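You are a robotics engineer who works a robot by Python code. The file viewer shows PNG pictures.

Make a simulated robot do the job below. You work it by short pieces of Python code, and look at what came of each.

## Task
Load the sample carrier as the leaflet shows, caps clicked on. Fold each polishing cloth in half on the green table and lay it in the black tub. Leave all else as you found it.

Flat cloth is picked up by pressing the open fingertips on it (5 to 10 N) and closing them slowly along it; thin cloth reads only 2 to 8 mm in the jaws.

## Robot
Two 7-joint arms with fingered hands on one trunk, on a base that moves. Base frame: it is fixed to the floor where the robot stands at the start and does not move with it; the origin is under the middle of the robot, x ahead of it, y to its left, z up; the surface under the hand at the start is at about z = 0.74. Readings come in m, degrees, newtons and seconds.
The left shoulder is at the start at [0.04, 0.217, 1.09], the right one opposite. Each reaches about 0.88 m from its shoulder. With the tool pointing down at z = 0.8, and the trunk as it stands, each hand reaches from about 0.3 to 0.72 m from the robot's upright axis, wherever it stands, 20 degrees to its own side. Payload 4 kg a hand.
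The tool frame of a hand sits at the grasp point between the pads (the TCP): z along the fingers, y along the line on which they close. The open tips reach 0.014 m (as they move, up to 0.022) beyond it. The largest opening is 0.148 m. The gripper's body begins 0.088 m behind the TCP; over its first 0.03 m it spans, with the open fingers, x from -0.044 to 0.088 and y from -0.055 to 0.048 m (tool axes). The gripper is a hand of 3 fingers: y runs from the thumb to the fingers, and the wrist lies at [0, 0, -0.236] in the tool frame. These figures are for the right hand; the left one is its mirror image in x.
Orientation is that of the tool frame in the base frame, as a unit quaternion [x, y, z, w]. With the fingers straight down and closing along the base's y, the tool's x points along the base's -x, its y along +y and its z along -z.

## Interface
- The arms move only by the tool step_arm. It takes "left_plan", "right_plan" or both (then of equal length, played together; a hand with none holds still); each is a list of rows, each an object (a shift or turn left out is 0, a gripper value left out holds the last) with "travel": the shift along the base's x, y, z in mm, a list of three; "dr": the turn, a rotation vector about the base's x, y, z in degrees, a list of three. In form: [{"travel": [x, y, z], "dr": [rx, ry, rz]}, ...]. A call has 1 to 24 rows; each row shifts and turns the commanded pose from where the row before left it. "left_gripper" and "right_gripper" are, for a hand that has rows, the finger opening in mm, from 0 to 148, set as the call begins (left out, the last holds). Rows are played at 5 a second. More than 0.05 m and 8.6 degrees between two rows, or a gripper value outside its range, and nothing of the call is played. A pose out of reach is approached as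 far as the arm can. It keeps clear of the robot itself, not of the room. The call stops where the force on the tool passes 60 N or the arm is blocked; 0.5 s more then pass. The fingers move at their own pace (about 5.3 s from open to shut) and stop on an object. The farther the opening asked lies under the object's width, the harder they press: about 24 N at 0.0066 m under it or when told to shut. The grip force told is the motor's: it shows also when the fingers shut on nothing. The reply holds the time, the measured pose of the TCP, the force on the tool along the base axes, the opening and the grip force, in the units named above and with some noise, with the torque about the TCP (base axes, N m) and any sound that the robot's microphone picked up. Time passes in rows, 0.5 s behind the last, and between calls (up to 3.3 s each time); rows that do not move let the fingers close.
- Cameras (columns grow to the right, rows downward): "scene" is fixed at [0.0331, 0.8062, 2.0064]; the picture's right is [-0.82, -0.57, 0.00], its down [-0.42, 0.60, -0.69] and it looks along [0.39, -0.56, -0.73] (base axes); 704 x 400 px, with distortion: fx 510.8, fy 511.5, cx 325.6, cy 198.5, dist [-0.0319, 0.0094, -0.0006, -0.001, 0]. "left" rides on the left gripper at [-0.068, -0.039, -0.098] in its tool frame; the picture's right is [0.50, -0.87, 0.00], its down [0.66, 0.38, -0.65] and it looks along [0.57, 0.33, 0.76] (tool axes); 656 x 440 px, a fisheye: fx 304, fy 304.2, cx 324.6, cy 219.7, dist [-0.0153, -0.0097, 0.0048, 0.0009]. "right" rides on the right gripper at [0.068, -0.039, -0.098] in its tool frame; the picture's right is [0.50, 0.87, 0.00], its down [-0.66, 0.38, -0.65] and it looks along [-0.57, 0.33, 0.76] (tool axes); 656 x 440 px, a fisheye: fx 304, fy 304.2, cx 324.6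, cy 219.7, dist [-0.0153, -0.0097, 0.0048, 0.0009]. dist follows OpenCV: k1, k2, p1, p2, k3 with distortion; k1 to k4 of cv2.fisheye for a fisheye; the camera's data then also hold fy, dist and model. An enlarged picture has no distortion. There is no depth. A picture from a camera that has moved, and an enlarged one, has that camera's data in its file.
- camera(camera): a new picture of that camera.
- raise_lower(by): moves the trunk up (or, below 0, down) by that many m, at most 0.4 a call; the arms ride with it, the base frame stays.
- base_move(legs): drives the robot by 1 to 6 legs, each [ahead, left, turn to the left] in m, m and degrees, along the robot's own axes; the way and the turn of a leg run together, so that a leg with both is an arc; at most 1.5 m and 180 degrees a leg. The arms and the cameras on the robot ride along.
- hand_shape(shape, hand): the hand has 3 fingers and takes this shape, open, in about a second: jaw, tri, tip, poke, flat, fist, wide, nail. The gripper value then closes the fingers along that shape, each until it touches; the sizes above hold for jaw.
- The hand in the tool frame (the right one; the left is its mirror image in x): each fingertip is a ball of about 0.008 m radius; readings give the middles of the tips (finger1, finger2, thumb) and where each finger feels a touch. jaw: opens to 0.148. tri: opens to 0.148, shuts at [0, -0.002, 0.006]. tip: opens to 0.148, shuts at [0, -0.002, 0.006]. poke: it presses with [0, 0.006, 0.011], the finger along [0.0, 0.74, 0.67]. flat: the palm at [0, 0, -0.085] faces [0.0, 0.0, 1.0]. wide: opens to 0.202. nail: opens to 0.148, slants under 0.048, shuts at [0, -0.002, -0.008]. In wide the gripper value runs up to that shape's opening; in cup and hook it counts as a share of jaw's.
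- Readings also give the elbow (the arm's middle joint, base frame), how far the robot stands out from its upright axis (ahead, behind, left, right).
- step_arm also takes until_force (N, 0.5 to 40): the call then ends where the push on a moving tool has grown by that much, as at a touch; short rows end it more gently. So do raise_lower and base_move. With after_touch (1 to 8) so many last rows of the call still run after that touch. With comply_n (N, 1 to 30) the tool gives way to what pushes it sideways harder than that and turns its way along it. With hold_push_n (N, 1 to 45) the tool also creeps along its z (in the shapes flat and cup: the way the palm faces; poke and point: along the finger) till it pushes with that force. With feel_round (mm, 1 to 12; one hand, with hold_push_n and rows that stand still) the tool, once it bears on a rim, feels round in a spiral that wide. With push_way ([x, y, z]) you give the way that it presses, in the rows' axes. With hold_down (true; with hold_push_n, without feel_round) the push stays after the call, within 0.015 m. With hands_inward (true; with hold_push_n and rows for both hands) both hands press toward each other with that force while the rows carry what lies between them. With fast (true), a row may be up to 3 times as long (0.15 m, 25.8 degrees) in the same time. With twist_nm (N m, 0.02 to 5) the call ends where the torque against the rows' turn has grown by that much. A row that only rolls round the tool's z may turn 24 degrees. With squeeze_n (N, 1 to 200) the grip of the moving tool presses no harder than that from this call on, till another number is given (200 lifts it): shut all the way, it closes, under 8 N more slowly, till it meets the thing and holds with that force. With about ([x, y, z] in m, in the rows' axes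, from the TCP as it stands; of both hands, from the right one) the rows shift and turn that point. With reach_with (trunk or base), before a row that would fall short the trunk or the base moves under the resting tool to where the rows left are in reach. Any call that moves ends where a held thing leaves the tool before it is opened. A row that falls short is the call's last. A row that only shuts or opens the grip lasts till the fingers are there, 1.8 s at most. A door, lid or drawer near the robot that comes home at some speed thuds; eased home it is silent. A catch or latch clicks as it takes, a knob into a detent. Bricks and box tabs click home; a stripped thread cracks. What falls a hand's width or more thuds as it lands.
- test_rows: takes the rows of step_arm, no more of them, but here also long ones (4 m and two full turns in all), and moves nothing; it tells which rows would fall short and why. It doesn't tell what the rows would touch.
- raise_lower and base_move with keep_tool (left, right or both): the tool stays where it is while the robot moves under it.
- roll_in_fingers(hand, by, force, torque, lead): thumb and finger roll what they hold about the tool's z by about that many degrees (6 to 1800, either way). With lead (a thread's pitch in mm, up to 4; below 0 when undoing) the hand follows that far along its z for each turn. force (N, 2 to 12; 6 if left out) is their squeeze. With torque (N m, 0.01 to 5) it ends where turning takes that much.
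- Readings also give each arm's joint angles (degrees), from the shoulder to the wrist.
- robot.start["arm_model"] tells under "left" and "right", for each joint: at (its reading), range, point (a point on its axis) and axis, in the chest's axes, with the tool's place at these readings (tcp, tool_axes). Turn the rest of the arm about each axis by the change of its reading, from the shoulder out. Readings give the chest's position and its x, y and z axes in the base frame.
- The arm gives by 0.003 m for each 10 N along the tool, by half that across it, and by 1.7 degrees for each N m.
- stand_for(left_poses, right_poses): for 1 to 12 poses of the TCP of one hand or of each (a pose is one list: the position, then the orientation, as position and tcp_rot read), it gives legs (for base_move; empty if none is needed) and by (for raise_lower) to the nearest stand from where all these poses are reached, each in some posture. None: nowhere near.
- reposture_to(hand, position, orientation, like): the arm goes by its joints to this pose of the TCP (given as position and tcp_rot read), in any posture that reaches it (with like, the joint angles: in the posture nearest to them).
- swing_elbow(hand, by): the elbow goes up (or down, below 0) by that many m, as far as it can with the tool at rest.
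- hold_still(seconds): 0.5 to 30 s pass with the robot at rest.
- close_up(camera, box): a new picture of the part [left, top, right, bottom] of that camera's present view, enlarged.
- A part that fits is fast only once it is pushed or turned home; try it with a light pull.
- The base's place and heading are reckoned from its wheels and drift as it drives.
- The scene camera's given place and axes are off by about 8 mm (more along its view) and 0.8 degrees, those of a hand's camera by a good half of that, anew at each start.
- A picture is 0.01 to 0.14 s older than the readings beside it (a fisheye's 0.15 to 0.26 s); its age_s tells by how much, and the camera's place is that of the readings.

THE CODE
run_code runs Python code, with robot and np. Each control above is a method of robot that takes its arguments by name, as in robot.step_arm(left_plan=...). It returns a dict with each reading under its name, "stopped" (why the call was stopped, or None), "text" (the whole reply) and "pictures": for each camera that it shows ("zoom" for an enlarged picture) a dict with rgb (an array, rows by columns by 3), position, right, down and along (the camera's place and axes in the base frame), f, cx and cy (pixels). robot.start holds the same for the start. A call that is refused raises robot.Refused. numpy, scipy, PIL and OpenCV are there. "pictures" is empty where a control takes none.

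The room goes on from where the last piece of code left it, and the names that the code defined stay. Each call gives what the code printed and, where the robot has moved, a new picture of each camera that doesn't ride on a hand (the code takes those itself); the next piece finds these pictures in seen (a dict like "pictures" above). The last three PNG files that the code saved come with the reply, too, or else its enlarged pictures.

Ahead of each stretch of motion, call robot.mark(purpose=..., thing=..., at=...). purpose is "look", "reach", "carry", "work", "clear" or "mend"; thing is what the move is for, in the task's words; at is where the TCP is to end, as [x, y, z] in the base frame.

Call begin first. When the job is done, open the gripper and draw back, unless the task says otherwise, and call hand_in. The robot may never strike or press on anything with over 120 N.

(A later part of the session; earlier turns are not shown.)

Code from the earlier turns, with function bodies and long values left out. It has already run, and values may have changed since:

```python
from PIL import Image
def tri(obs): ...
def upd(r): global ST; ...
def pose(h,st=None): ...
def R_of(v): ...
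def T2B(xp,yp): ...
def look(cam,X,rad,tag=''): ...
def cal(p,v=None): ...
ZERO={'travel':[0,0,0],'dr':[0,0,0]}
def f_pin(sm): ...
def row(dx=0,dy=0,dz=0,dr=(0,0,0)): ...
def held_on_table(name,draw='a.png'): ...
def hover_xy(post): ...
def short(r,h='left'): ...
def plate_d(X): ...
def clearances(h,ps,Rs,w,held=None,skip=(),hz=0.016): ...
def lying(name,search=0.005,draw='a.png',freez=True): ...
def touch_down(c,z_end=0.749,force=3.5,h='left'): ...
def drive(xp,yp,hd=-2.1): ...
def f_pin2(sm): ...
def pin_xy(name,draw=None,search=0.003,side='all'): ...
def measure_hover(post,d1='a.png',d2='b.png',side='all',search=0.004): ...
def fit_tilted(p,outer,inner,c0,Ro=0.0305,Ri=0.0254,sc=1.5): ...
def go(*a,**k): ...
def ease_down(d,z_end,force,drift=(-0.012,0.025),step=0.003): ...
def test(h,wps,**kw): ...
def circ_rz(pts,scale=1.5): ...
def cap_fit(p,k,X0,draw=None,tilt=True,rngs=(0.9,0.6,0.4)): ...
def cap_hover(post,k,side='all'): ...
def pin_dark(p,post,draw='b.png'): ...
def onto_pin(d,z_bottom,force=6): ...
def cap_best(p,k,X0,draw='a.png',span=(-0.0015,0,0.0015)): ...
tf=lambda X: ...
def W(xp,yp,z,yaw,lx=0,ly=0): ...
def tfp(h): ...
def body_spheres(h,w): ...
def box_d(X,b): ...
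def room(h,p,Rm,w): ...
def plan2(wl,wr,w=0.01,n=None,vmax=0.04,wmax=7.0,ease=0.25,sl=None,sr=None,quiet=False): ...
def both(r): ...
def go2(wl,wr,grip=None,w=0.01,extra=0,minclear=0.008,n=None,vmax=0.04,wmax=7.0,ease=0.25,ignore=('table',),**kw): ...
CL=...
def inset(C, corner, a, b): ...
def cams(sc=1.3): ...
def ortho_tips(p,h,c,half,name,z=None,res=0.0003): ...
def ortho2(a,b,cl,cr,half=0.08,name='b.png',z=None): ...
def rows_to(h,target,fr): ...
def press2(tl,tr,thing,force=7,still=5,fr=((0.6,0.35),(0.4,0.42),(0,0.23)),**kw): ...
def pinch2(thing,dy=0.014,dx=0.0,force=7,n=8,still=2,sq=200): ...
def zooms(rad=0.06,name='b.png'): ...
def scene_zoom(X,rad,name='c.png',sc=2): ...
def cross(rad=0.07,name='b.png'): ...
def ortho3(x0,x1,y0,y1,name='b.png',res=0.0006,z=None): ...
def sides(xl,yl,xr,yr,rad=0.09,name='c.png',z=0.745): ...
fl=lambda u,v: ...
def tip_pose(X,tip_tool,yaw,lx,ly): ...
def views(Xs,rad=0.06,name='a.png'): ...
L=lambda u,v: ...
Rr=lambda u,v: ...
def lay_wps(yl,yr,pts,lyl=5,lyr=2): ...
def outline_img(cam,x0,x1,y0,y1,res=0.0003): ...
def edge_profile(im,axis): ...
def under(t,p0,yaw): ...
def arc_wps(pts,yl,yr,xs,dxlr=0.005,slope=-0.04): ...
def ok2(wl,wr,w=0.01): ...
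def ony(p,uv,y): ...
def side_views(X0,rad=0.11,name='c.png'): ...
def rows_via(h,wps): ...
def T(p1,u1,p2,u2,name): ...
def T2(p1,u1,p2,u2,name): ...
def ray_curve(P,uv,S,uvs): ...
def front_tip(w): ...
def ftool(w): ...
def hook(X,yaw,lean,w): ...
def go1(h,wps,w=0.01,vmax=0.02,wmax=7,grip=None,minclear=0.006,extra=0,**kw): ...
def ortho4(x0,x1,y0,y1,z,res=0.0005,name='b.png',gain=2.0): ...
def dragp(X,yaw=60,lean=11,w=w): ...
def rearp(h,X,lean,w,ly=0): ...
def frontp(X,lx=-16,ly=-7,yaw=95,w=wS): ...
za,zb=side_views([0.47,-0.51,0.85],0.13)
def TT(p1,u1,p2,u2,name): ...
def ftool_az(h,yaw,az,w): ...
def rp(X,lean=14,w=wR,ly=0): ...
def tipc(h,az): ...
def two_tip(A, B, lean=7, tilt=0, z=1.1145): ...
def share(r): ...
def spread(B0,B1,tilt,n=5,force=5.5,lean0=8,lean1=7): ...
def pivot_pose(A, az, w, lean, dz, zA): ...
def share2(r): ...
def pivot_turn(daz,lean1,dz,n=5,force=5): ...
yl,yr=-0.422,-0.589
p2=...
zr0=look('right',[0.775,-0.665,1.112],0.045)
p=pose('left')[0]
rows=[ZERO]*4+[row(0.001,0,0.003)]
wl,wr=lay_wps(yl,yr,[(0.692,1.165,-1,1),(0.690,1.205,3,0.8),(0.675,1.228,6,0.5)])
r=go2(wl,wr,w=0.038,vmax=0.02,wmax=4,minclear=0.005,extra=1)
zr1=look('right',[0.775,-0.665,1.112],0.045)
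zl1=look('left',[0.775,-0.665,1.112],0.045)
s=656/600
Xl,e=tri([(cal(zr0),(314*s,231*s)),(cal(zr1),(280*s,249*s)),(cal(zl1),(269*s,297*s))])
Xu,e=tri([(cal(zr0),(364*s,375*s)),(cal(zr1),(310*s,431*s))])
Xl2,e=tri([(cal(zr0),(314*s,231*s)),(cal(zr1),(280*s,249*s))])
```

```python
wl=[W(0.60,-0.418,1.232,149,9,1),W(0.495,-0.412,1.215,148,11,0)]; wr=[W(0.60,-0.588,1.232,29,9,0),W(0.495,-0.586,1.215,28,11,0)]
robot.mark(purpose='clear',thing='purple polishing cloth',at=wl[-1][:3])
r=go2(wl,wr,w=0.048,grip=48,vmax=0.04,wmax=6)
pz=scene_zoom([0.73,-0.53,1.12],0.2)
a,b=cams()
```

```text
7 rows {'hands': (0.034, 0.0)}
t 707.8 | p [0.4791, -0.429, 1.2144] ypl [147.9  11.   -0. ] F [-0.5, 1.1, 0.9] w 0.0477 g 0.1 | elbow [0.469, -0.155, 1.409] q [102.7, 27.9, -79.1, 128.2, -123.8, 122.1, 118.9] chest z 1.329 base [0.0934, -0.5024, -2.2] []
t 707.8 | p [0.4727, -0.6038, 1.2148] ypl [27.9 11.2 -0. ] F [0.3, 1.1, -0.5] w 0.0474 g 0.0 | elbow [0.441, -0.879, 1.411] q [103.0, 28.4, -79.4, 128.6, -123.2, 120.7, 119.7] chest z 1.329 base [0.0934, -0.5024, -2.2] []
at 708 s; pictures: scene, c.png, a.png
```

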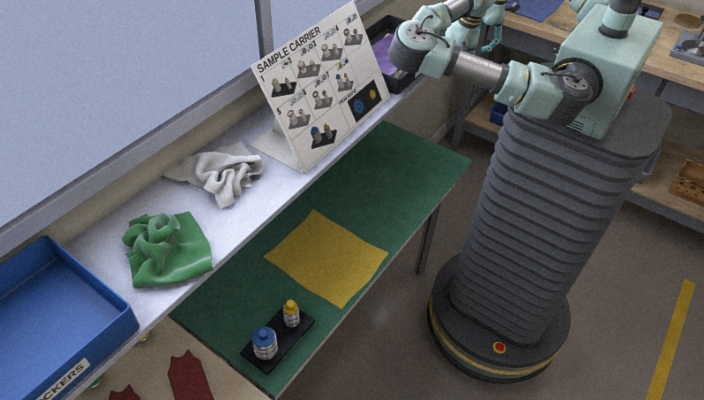

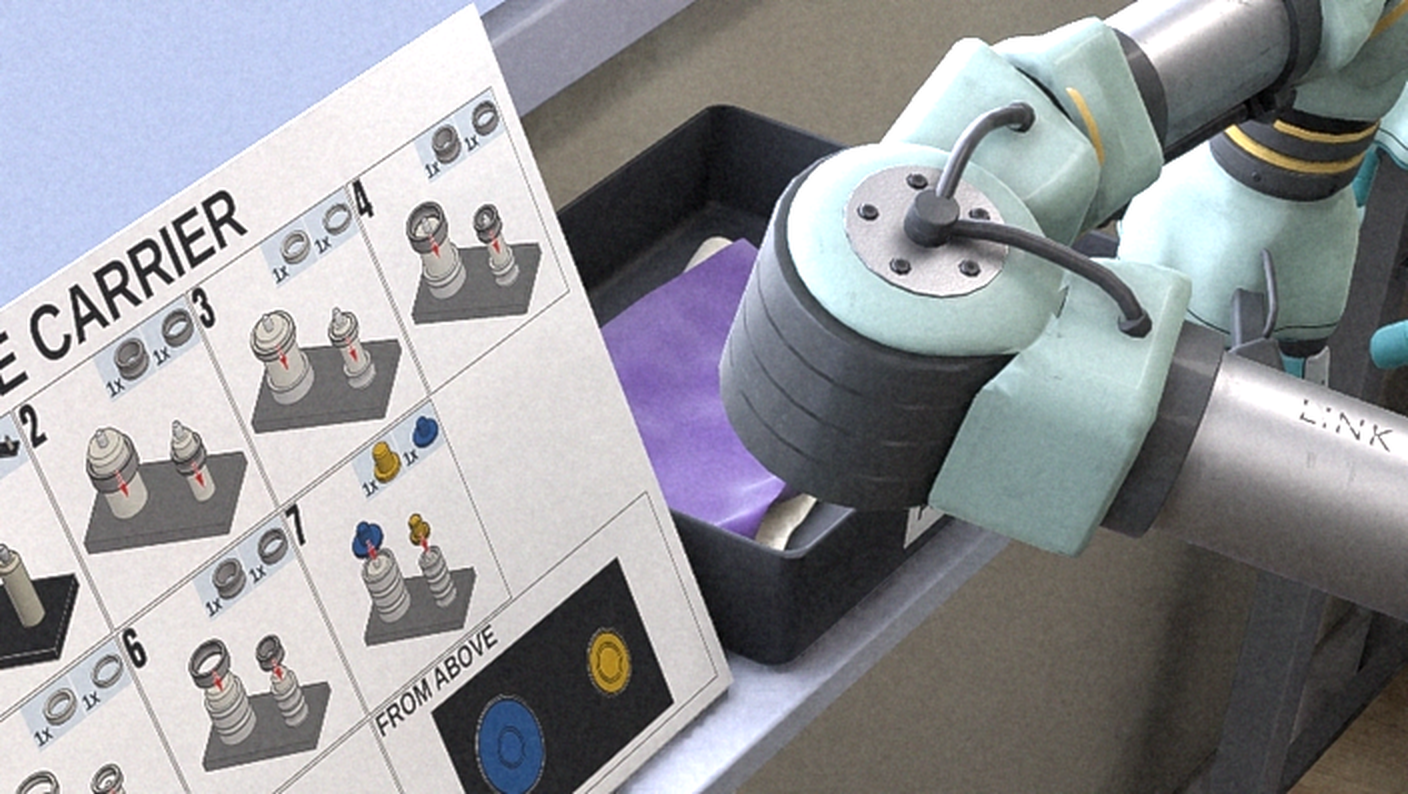

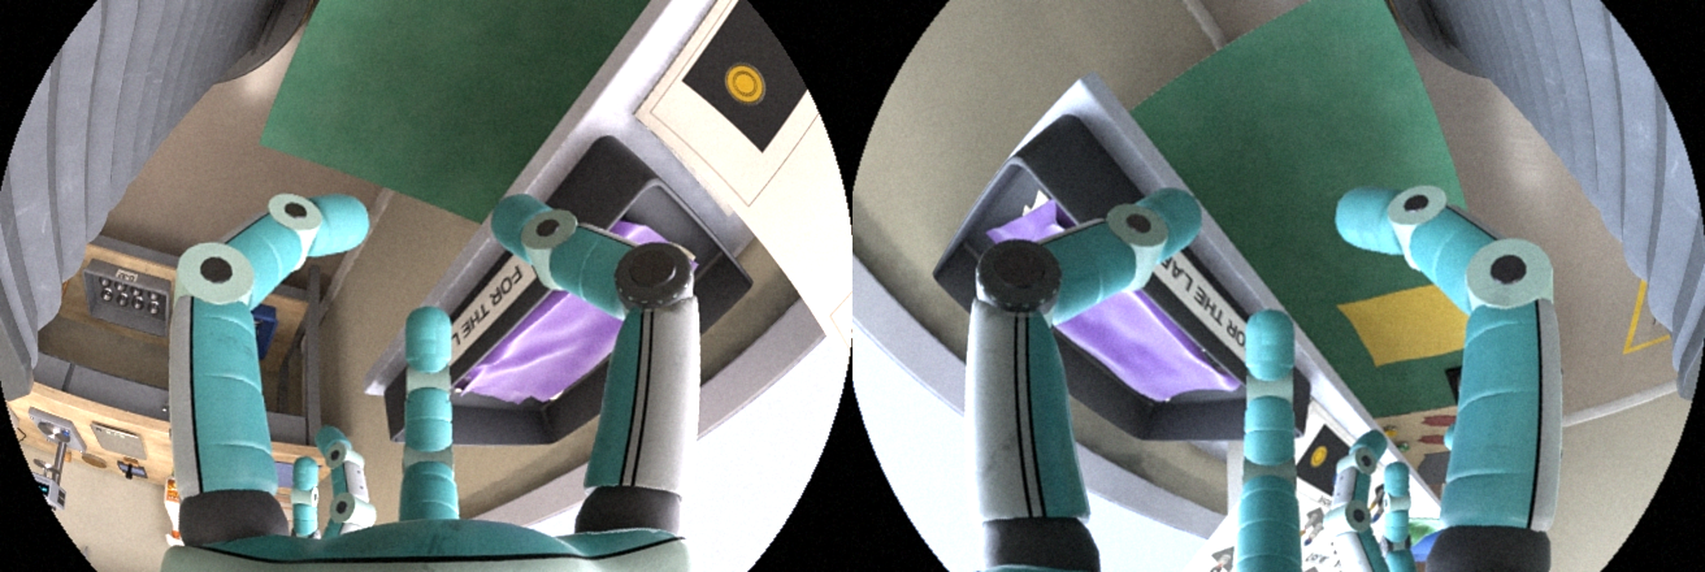

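```python
p=pose('left')[0]
robot.mark(purpose='reach',thing='yellow polishing cloth',at=[p[0],p[1],p[2]-0.345])
r=upd(robot.raise_lower(by=-0.345)); both(r)
assert not r['stopped']
robot.mark(purpose='reach',thing='yellow polishing cloth',at=[*T2B(0.49,0.13),0.87])
r=drive(0.105,0.043); short(r,'right')
a,b=cams()
pa,pb,pc=ortho3(0.40,0.78,-0.16,0.22,res=0.00065)
```

```text
t 712.8 | p [0.4786, -0.4292, 0.8714] ypl [147.9  11.   -0. ] F [0.3, 1.0, 0.4] w 0.0477 g 0.0 | elbow [0.47, -0.155, 1.065] q [102.4, 27.8, -78.9, 127.9, -124.3, 122.5, 118.4] chest z 0.9864 base [0.0934, -0.5024, -2.2] []
t 712.8 | p [0.4718, -0.6035, 0.8716] ypl [27.9 11.2 -0. ] F [-0.2, 1.2, -0.4] w 0.0474 g 0.0 | elbow [0.443, -0.879, 1.064] q [102.1, 28.2, -78.5, 128.5, -124.3, 122.1, 118.9] chest z 0.9864 base [0.0934, -0.5024, -2.2] []
leg [-0.0072, 0.5416, 0.1]
t 715.8 | p [0.4922, 0.1115, 0.8703] ypl [147.9  10.9  -0.3] F [-0.2, 1.1, 0.7] w 0.0477 g 0.1 | elbow [0.483, 0.383, 1.065] q [102.3, 27.7, -79.0, 127.9, -124.3, 122.5, 118.4] chest z 0.9863 base [0.1008, 0.0334, -2.1] []
t 715.8 | p [0.4856, -0.063, 0.8708] ypl [28.  11.2 -0.2] F [0.2, 1.1, -0.8] w 0.0474 g 0.1 | elbow [0.456, -0.341, 1.063] q [102.0, 28.4, -78.6, 128.6, -124.4, 122.0, 118.8] chest z 0.9863 base [0.1008, 0.0334, -2.1] []
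at 716 s; pictures: scene, a.png, b.png
```

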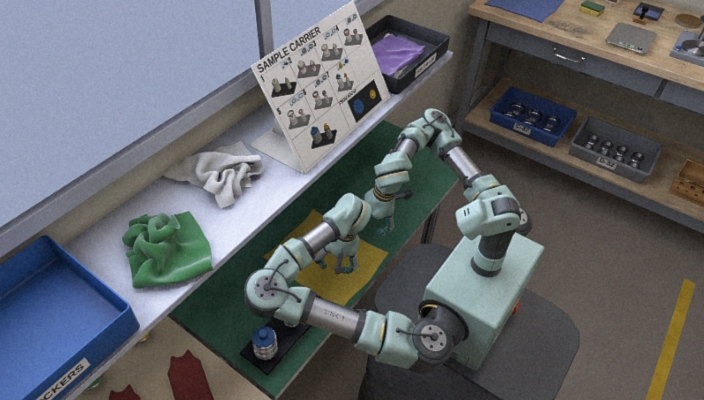

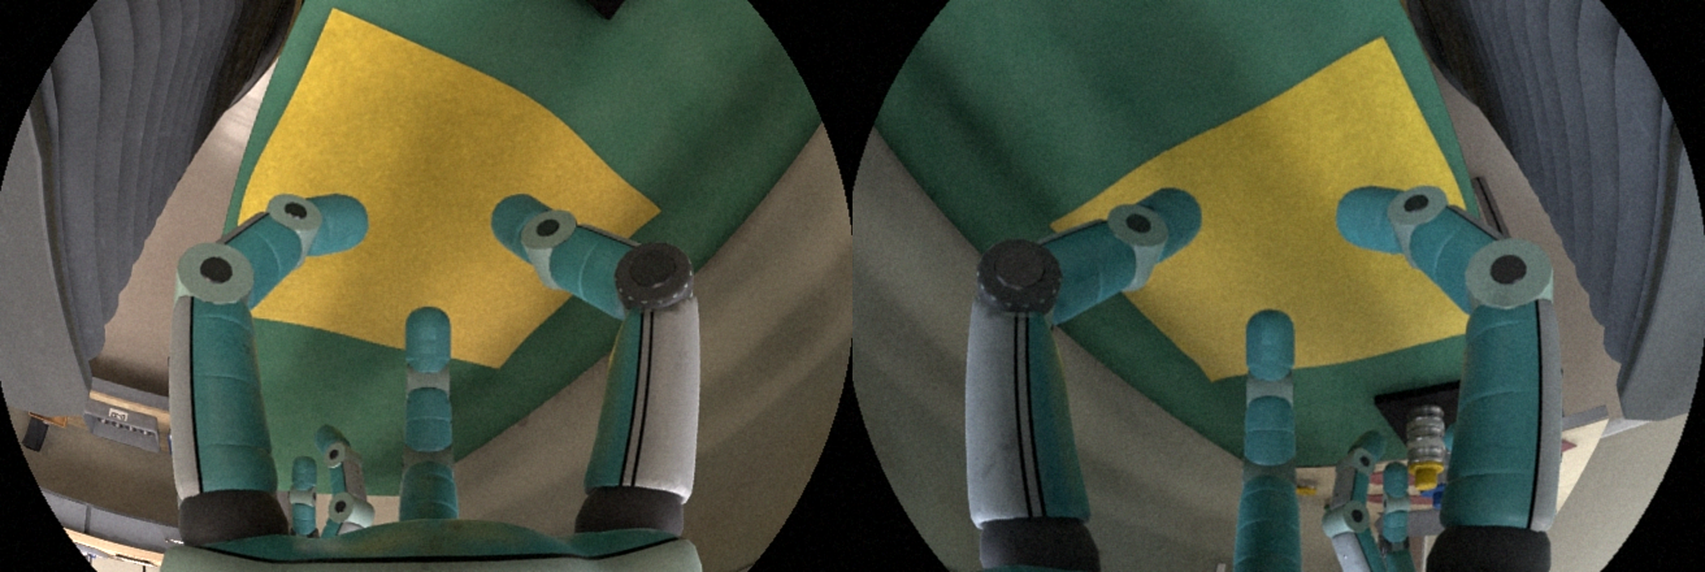

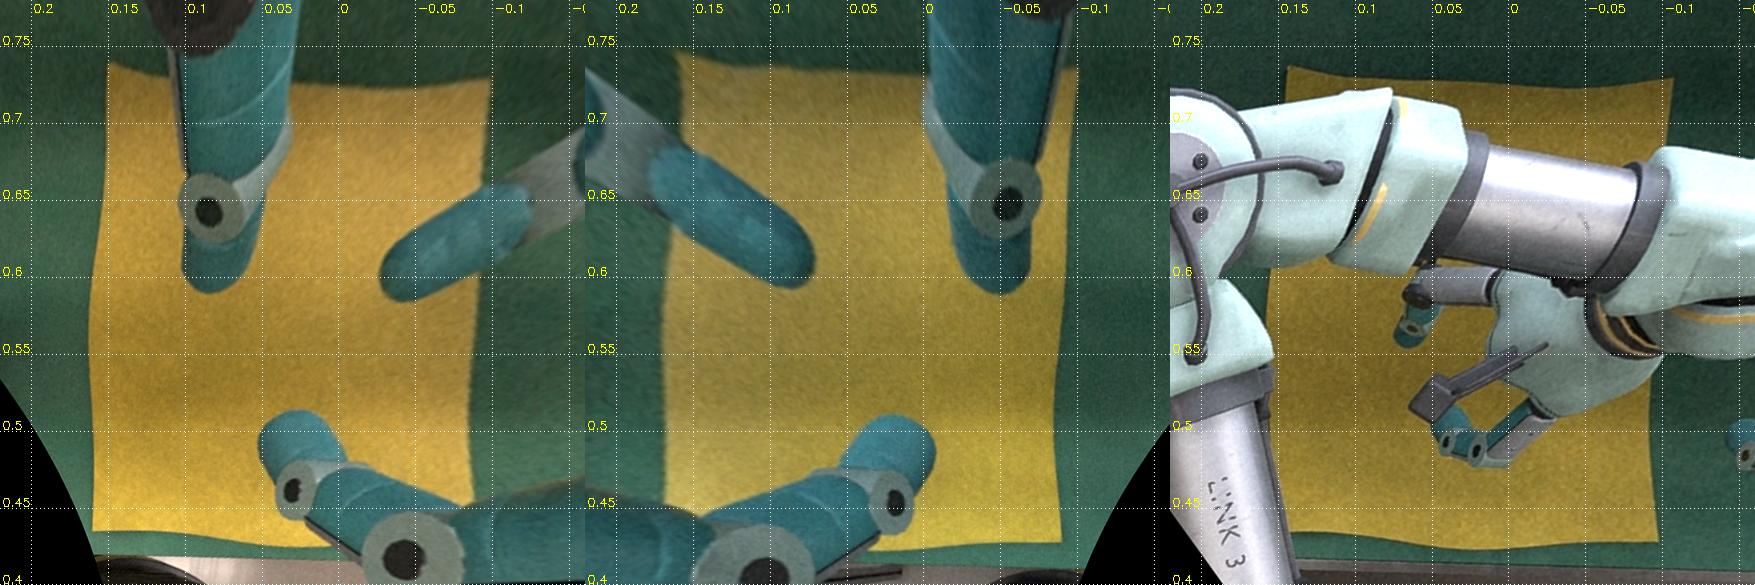

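```python
CL['yellow']=dict(FL=np.array([0.739,0.150]),FR=np.array([0.732,-0.100]),NL=np.array([0.435,0.160]),NR=np.array([0.428,-0.090]))
tl=np.array([0.704,0.113]); tr=np.array([0.701,-0.060])
wl=under(tl,pose('left')[0],148); wr=under(tr,pose('right')[0],28)
print(ok2(wl,wr,w=0.048))
robot.mark(purpose='reach',thing='yellow polishing cloth',at=wl[-1][:3])
r=go2(wl,wr,w=0.048,vmax=0.03,wmax=6)
a,b=cams()
ortho2(a,b,tl,tr)
```

```text
(True, 'every row is in reach\nleft fingertips at the last pose, as now bent (base frame): [[0.673, 0.112, 0.766], [0.719, 0.083, 0.768], [0.722, 0.138, 0.768]]\nright fingertips at the last pose, as now bent (base frame): [[0.67, -0.061, 0.766], [0.718, -0.035, 0.767], [0.717, -0.09, 0.767]]', {'l:shelf': (0.021, 6.0), 'l:table': (0.018, 7.0), 'r:shelf': (0.021, 6.0), 'r:table': (0.018, 7.0)})
12 rows {'l:shelf': (0.021, 8.5), 'l:table': (0.018, 10.0), 'r:shelf': (0.021, 8.5), 'r:table': (0.018, 10.0)}
t 719.5 | p [0.7045, 0.1112, 0.7733] ypl [147.8   2.1   0.1] F [-0.5, 2.3, 0.4] w 0.0477 g 0.1 | elbow [0.508, 0.323, 1.009] q [93.6, 18.0, -91.7, 71.6, -123.4, 108.5, 78.6] chest z 0.9863 base [0.1008, 0.0334, -2.1] []
t 719.5 | p [0.7014, -0.0616, 0.7726] ypl [28.   1.9  0.2] F [0.2, 0.7, -0.1] w 0.0474 g 0.1 | elbow [0.492, -0.262, 1.007] q [93.2, 15.3, -91.2, 69.0, -123.4, 108.4, 79.0] chest z 0.9863 base [0.1008, 0.0334, -2.1] []
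at 720 s; pictures: scene, a.png, b.png
```

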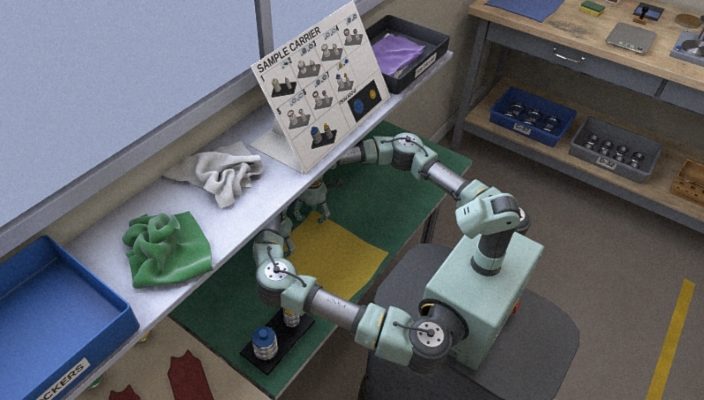

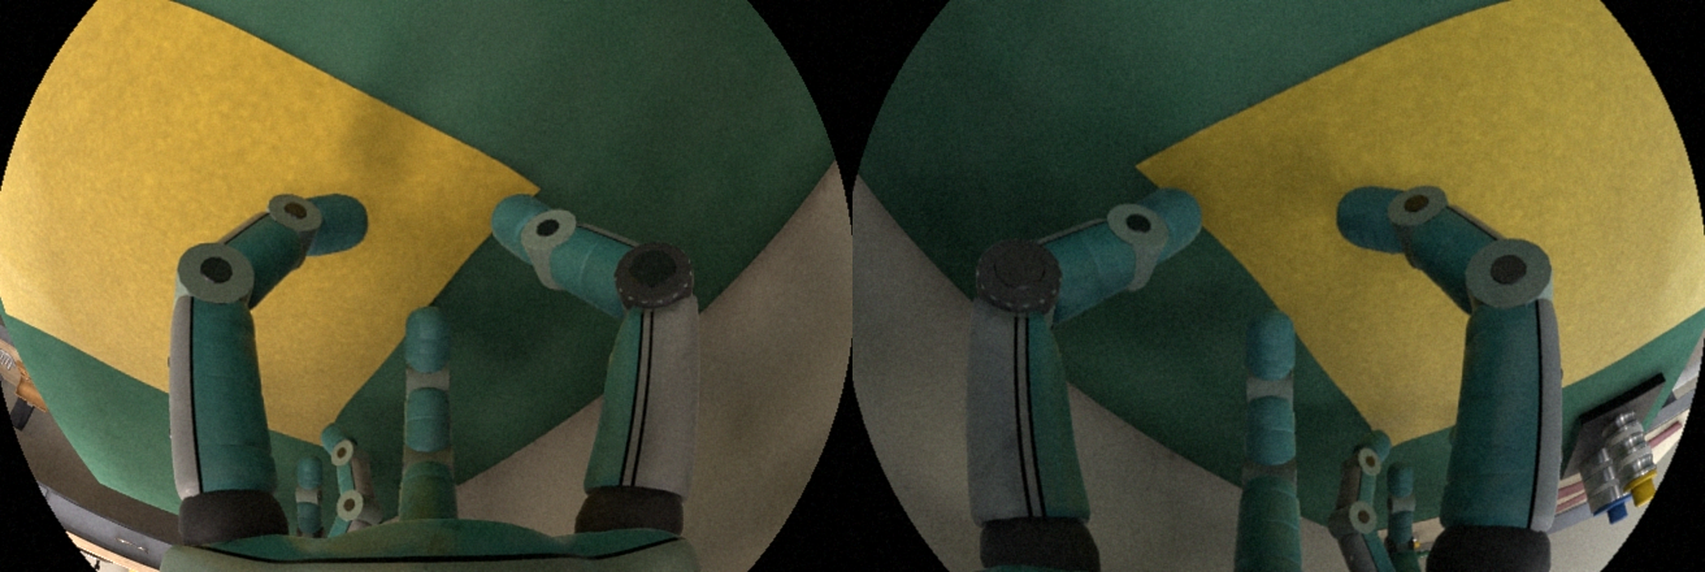

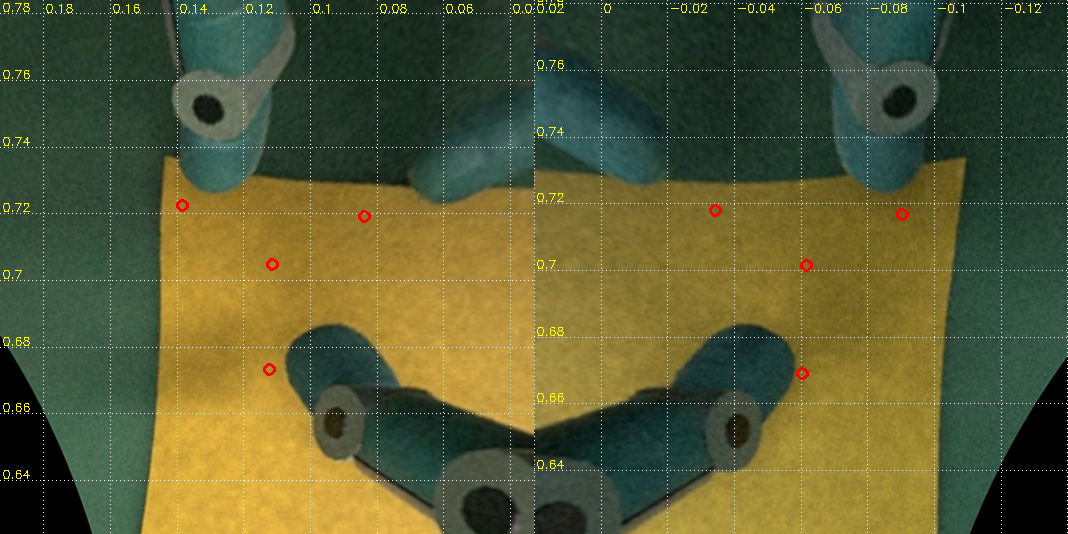

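```python
tl=[0.7025,0.107,0.7575,148,0,0]; tr=[0.700,-0.0685,0.7575,28,0,0]
r=press2(tl,tr,'yellow polishing cloth',force=7)
assert not r['stopped']
r=pinch2('yellow polishing cloth',dy=0.014,force=6.5,sq=18)
a,b=cams()
ortho2(a,b,tl[:2],tr[:2])
```

```text
t 721.7 | p [0.7035, 0.1068, 0.7556] ypl [148.    0.1  -0. ] F [0.2, 1.9, 7.6] w 0.0474 g 0.0 | elbow [0.511, 0.313, 0.997] q [91.8, 16.5, -92.1, 68.3, -122.6, 108.0, 77.2] chest z 0.9864 base [0.1008, 0.0334, -2.1] []
t 721.7 | p [0.7005, -0.0685, 0.7562] ypl [28.1  0.3  0.1] F [0.0, 0.9, 7.5] w 0.0477 g 0.1 | elbow [0.493, -0.261, 0.997] q [91.8, 15.2, -92.0, 66.9, -122.8, 108.0, 77.1] chest z 0.9864 base [0.1008, 0.0334, -2.1] []
t 724.3 | p [0.7021, 0.0928, 0.7531] ypl [148.   -0.1   0.1] F [-0.4, 1.7, 3.2] w 0.0148 g 18.0 | elbow [0.512, 0.302, 0.996] q [91.6, 14.6, -92.1, 67.4, -122.7, 108.0, 78.1] chest z 0.9864 base [0.1008, 0.0334, -2.1] []
t 724.3 | p [0.7014, -0.0537, 0.753] ypl [28.1  0.3 -0.2] F [1.2, 1.4, 2.8] w 0.0141 g 17.7 | elbow [0.495, -0.248, 0.996] q [91.5, 13.1, -92.0, 65.6, -122.9, 107.8, 78.0] chest z 0.9864 base [0.1008, 0.0334, -2.1] []
at 725 s; pictures: scene, a.png, b.png
```

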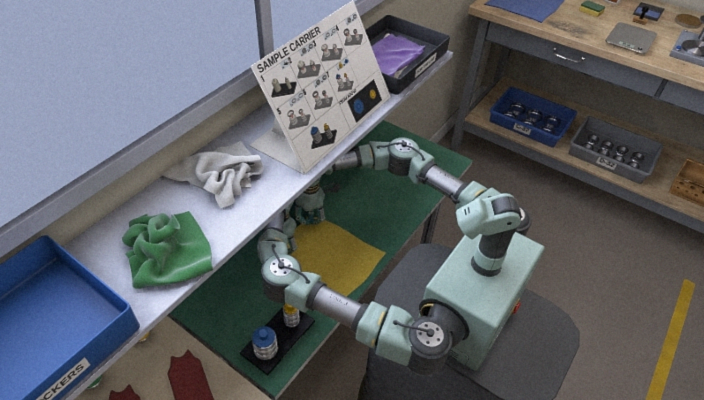

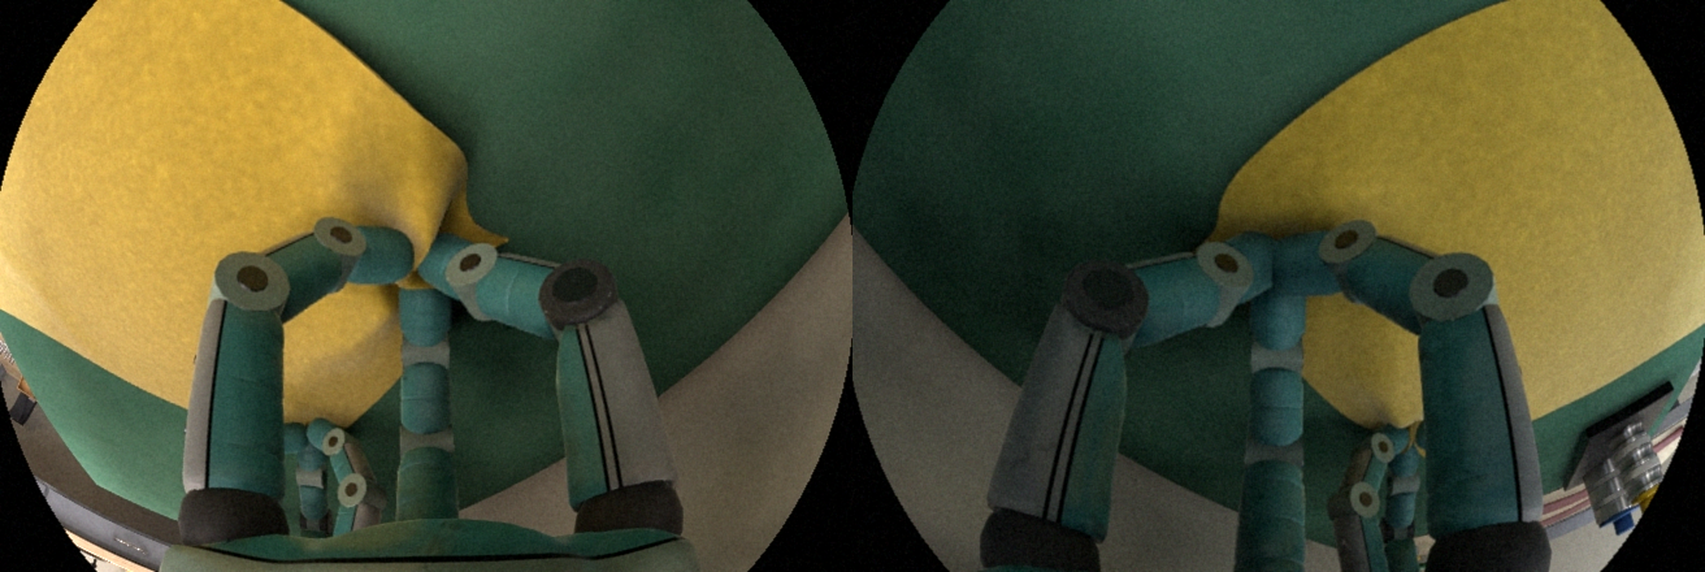

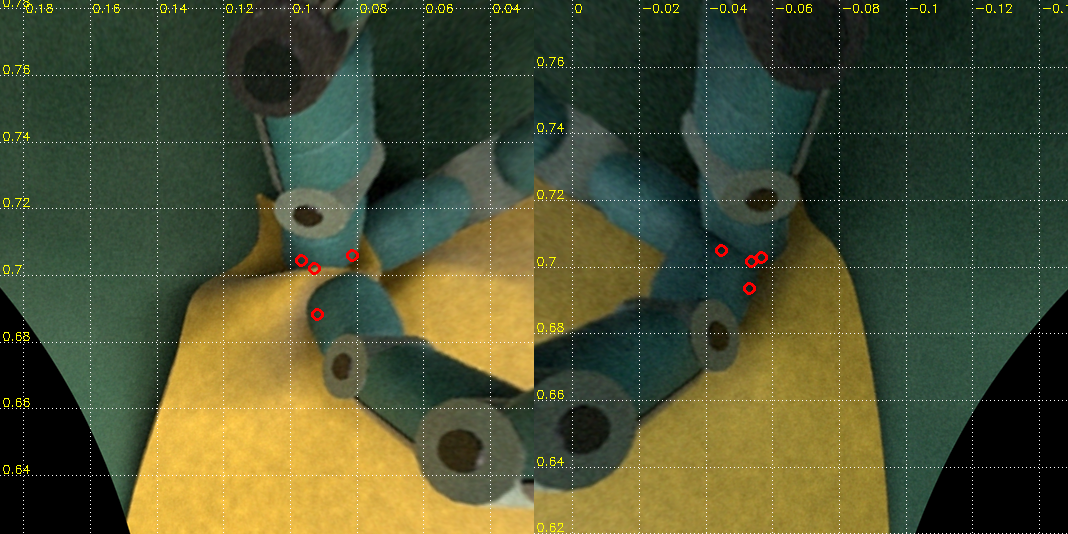

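```python
wl=[[0.697,0.093,0.772,148,4,-1]]; wr=[[0.696,-0.054,0.772,28,4,1]]
robot.mark(purpose='work',thing='yellow polishing cloth',at=wl[-1][:3])
r=go2(wl,wr,vmax=0.008,wmax=3,extra=1)
a,b=cams()
za=look('left',pose('left')[0]+[0,0,-0.008],0.06); zb=look('right',pose('right')[0]+[0,0,-0.008],0.06)
Image.fromarray(np.clip(np.concatenate([za['rgb'],zb['rgb']],1)*2.0,0,255).astype(np.uint8)).save('c.png')
pa,pb,pc=ortho3(0.40,0.78,-0.16,0.22,res=0.00065)
```

```text
4 rows {'l:shelf': (0.025, 4.0), 'l:table': (-0.0, 0.0), 'r:shelf': (0.025, 4.0), 'r:table': (-0.0, 0.0), 'hands': (0.013, 0.0)}
t 726.3 | p [0.6968, 0.0925, 0.771] ypl [148.3   3.8  -1.2] F [-1.0, 1.0, 0.2] w 0.0126 g 17.8 | elbow [0.509, 0.322, 1.003] q [92.6, 17.8, -90.3, 75.4, -124.5, 106.7, 83.9] chest z 0.9863 base [0.1008, 0.0334, -2.1] ['stopped in row 5 (right hand): the held thing left the tool; the commanded pose is now the measured one']
t 726.3 | p [0.6958, -0.0545, 0.7695] ypl [28.   3.8  0.9] F [0.2, 0.5, -0.1] w 0.0033 g 0.0 | elbow [0.491, -0.269, 1.002] q [92.5, 16.4, -90.3, 73.3, -124.4, 106.5, 83.1] chest z 0.9863 base [0.1008, 0.0334, -2.1] ['stopped in row 5 (right hand): the held thing left the tool; the commanded pose is now the measured one']
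Traceback (most recent call last):
  File "code284", line 3, in <module>
    r=go2(wl,wr,vmax=0.008,wmax=3,extra=1)
  File "code112", line 45, in go2
    if r['stopped'] and 'until_force' not in kw: raise RuntimeError(r['stopped'])
                                                 ^^^^^^^^^^^^^^^^^^^^^^^^^^^^^^^^
RuntimeError: stopped in row 5 (right hand): the held thing left the tool; the commanded pose is now the measured one
at 726 s; pictures: scene
```

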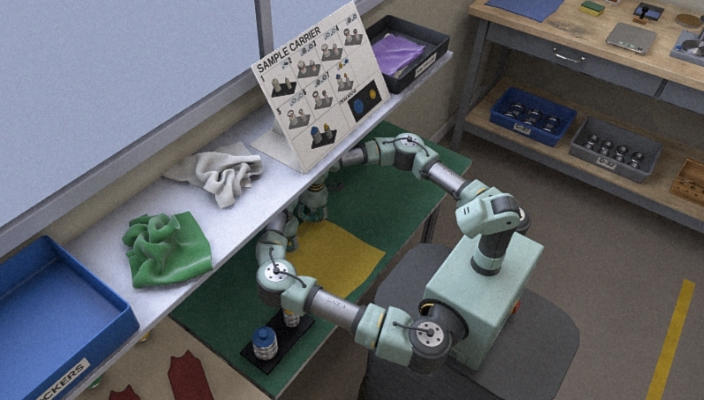

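```python
a,b=cams()
ortho2(a,b,[0.70,0.10],[0.70,-0.06])
za=look('left',pose('left')[0]+[0,0,-0.008],0.06); zb=look('right',pose('right')[0]+[0,0,-0.018],0.06)
Image.fromarray(np.clip(np.concatenate([za['rgb'],zb['rgb']],1)*2.0,0,255).astype(np.uint8)).save('c.png')
```

```text
at 726 s; pictures: a.png, b.png, c.png
```

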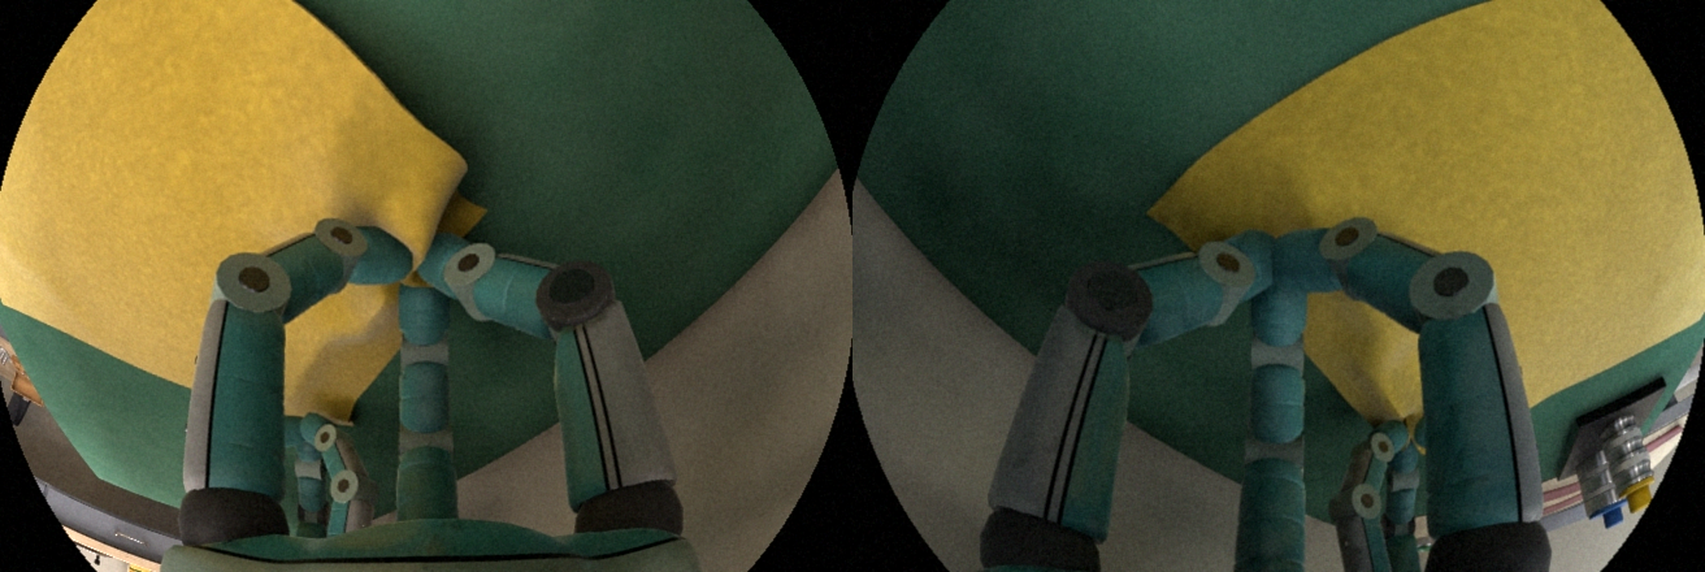

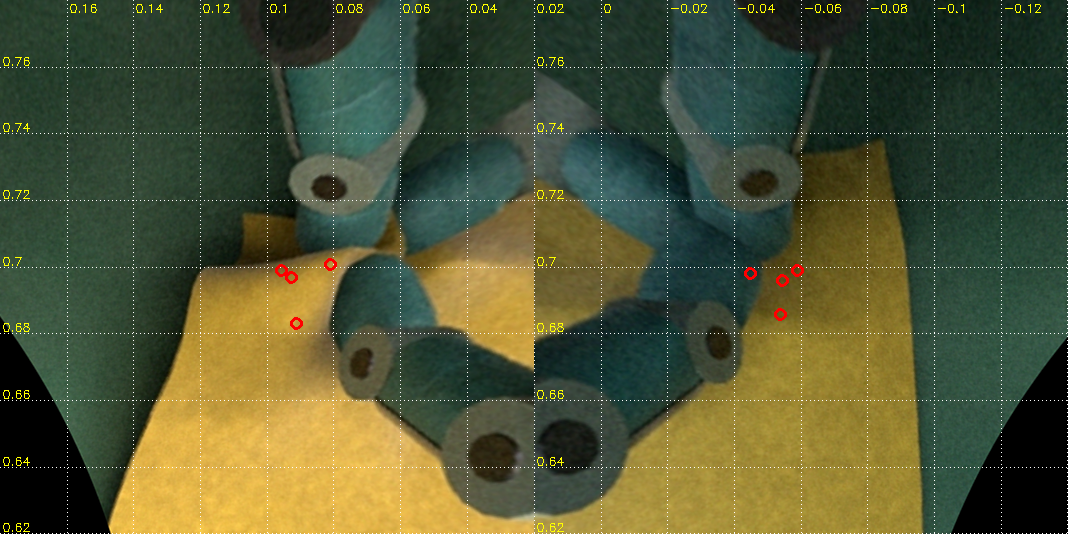

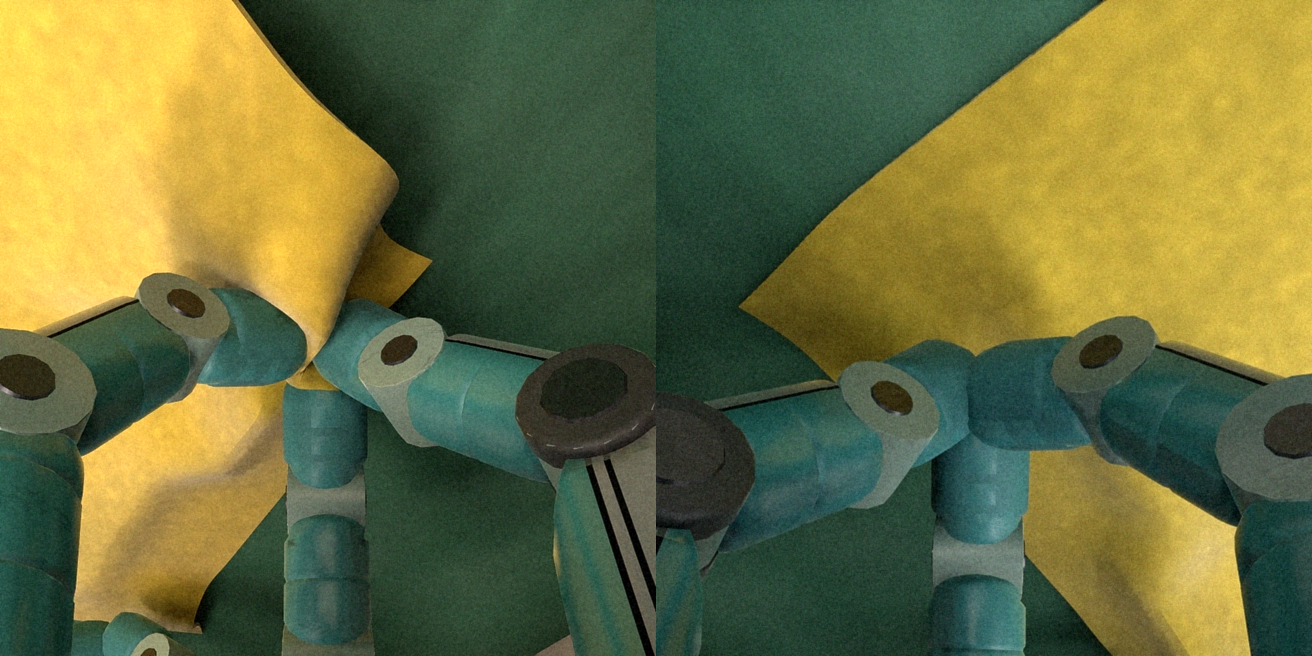

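```python
def hands_clear(tl,tr,wl_,wr_):
    _,X1,r1=room('left',np.array(tl[:3]),R_of(tl[3:]),wl_); _,X2,r2=room('right',np.array(tr[:3]),R_of(tr[3:]),wr_)
    return (np.linalg.norm(X1[:,None]-X2[None],axis=2)-r1[:,None]-r2[None]).min().round(4)
tL=[0.697,0.098,0.768,148,4,-11]; tR=[0.702,-0.046,0.7575,28,0,0]
print(hands_clear(tL,tR,0.013,0.054),hands_clear(tL,[0.702,-0.039,0.754,28,0,0],0.013,0.0))
hov=[0.702,-0.046,0.771,28,0,0]
robot.mark(purpose='mend',thing='yellow polishing cloth',at=tR[:3])
r=go2([tL],[hov],w=0.03,vmax=0.004,wmax=1.8,extra=4,right_gripper=54)
a,b=cams()
ortho2(a,b,[0.70,0.10],[0.70,-0.05])
```

```text
0.0281 0.0213
8 rows {'l:shelf': (0.026, 1.0), 'l:table': (0.012, 8.0), 'r:shelf': (0.025, 8.0), 'r:table': (0.015, 1.0), 'hands': (0.016, 0.0)}
t 728.8 | p [0.6963, 0.0983, 0.7677] ypl [148.2   4.  -10.7] F [-1.6, 1.8, 0.0] w 0.0126 g 18.3 | elbow [0.5, 0.359, 0.98] q [88.3, 23.8, -83.9, 79.4, -121.6, 100.7, 84.4] chest z 0.9863 base [0.1008, 0.0334, -2.1] []
t 728.8 | p [0.7016, -0.0456, 0.7706] ypl [28.1  0.  -0.1] F [0.5, 0.0, 0.2] w 0.0551 g 0.1 | elbow [0.496, -0.241, 1.008] q [93.4, 12.0, -92.1, 64.5, -122.0, 109.4, 77.2] chest z 0.9863 base [0.1008, 0.0334, -2.1] []
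at 729 s; pictures: scene, a.png, b.png
```

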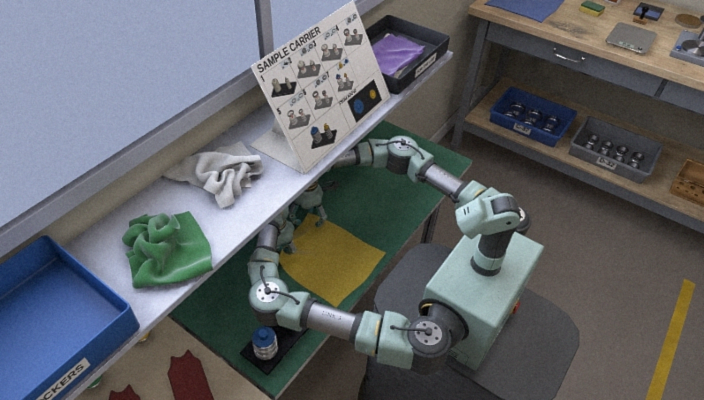

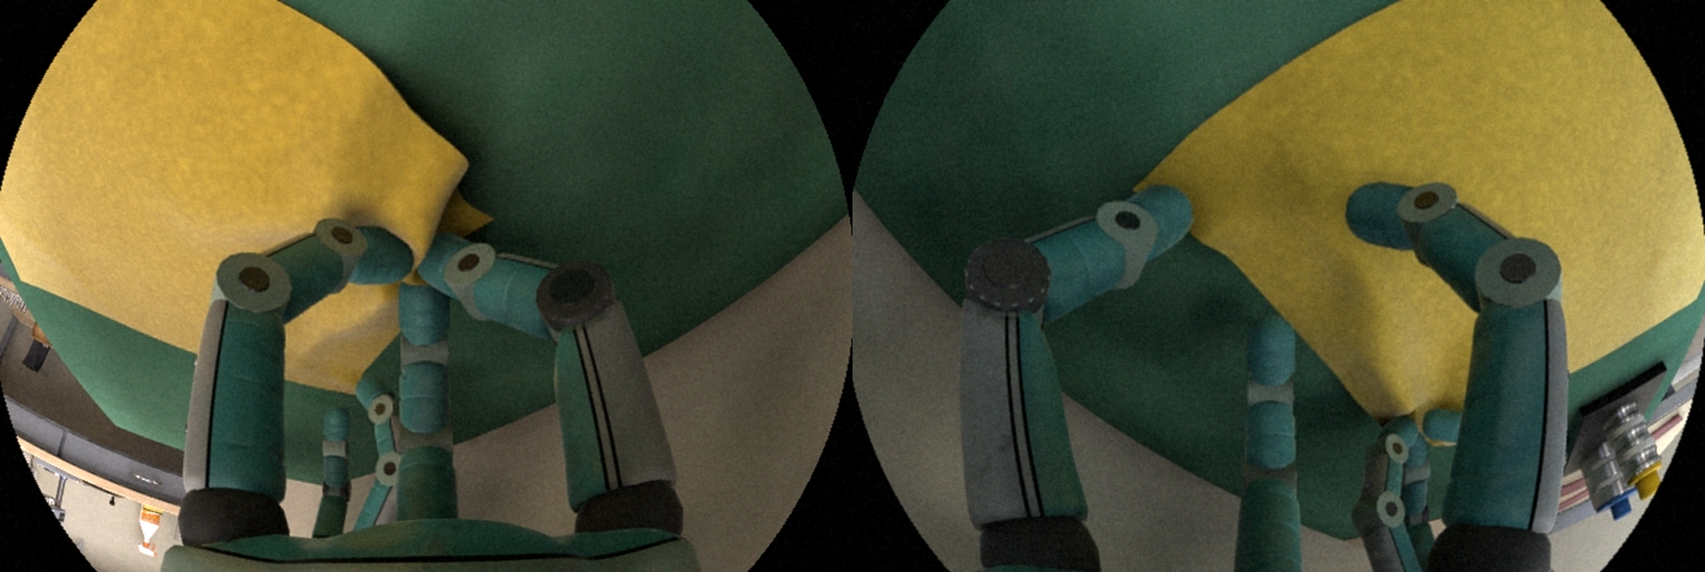

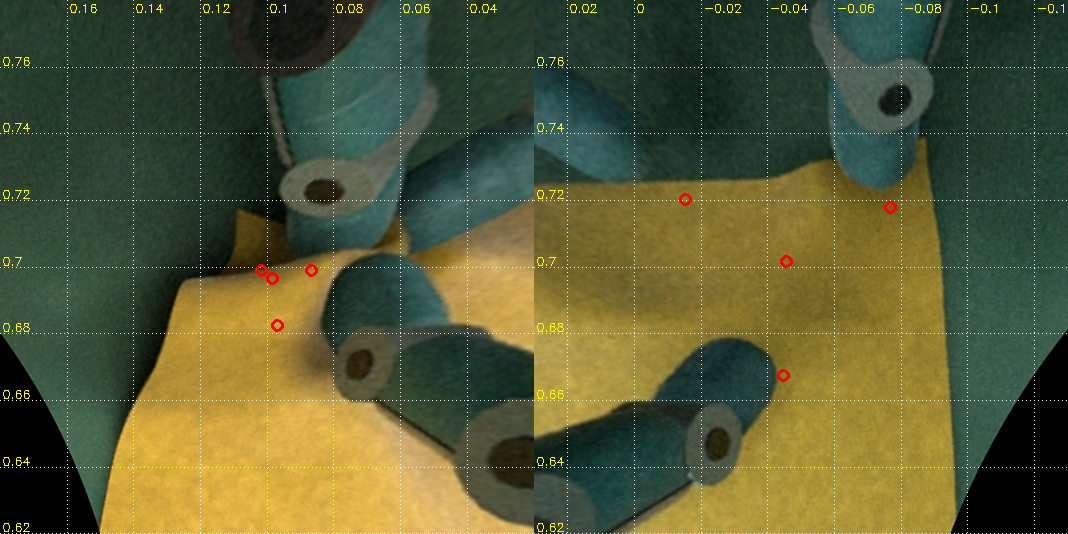

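```python
tR=[0.695,-0.0475,0.7575,28,0,0]
robot.mark(purpose='mend',thing='yellow polishing cloth',at=tR[:3])
r=upd(robot.step_arm(right_plan=rows_to('right',tR,((0.7,0.35),(0.3,0.42),(0,0.23)))+[ZERO]*5,hold_push_n=8.5)); short(r,'right')
print([tipc('right',az).round(4) for az in (-60,180,60)])
r=upd(robot.step_arm(right_plan=[row(0,0.009/8,0)]*8+[ZERO]*3,right_gripper=0,hold_push_n=8,squeeze_n=18)); short(r,'right')
print([tipc('right',az).round(4) for az in (-60,180,60)])
a,b=cams()
zb=look('right',pose('right')[0]+[0,0,-0.008],0.06); za=look('left',pose('right')[0]+[0,0,-0.008],0.06)
Image.fromarray(np.clip(np.concatenate([za['rgb'],zb['rgb']],1)*2.0,0,255).astype(np.uint8)).save('c.png')
```

```text
t 731.0 | p [0.6971, -0.0486, 0.7547] ypl [28.1  0.5 -0.2] F [3.2, -0.9, 8.4] w 0.0429 g 0.9 | elbow [0.495, -0.248, 0.997] q [91.8, 13.1, -92.1, 67.2, -123.0, 107.7, 79.5] chest z 0.9864 base [0.1009, 0.0334, -2.1] []
[array([ 0.7106, -0.0742,  0.7491]), array([ 0.6731, -0.0469,  0.7503]), array([ 0.7101, -0.0281,  0.7506])]
t 733.5 | p [0.6957, -0.0411, 0.7535] ypl [27.8  0.2  0.1] F [0.5, -5.6, 8.7] w 0.0181 g 18.3 | elbow [0.496, -0.242, 0.996] q [91.5, 12.1, -91.9, 66.3, -122.7, 107.8, 79.9] chest z 0.9864 base [0.1008, 0.0334, -2.1] []
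[array([ 0.7008, -0.0521,  0.7504]), array([ 0.6879, -0.043 ,  0.7523]), array([ 0.7014, -0.0338,  0.752 ])]
at 734 s; pictures: scene, a.png, c.png
```

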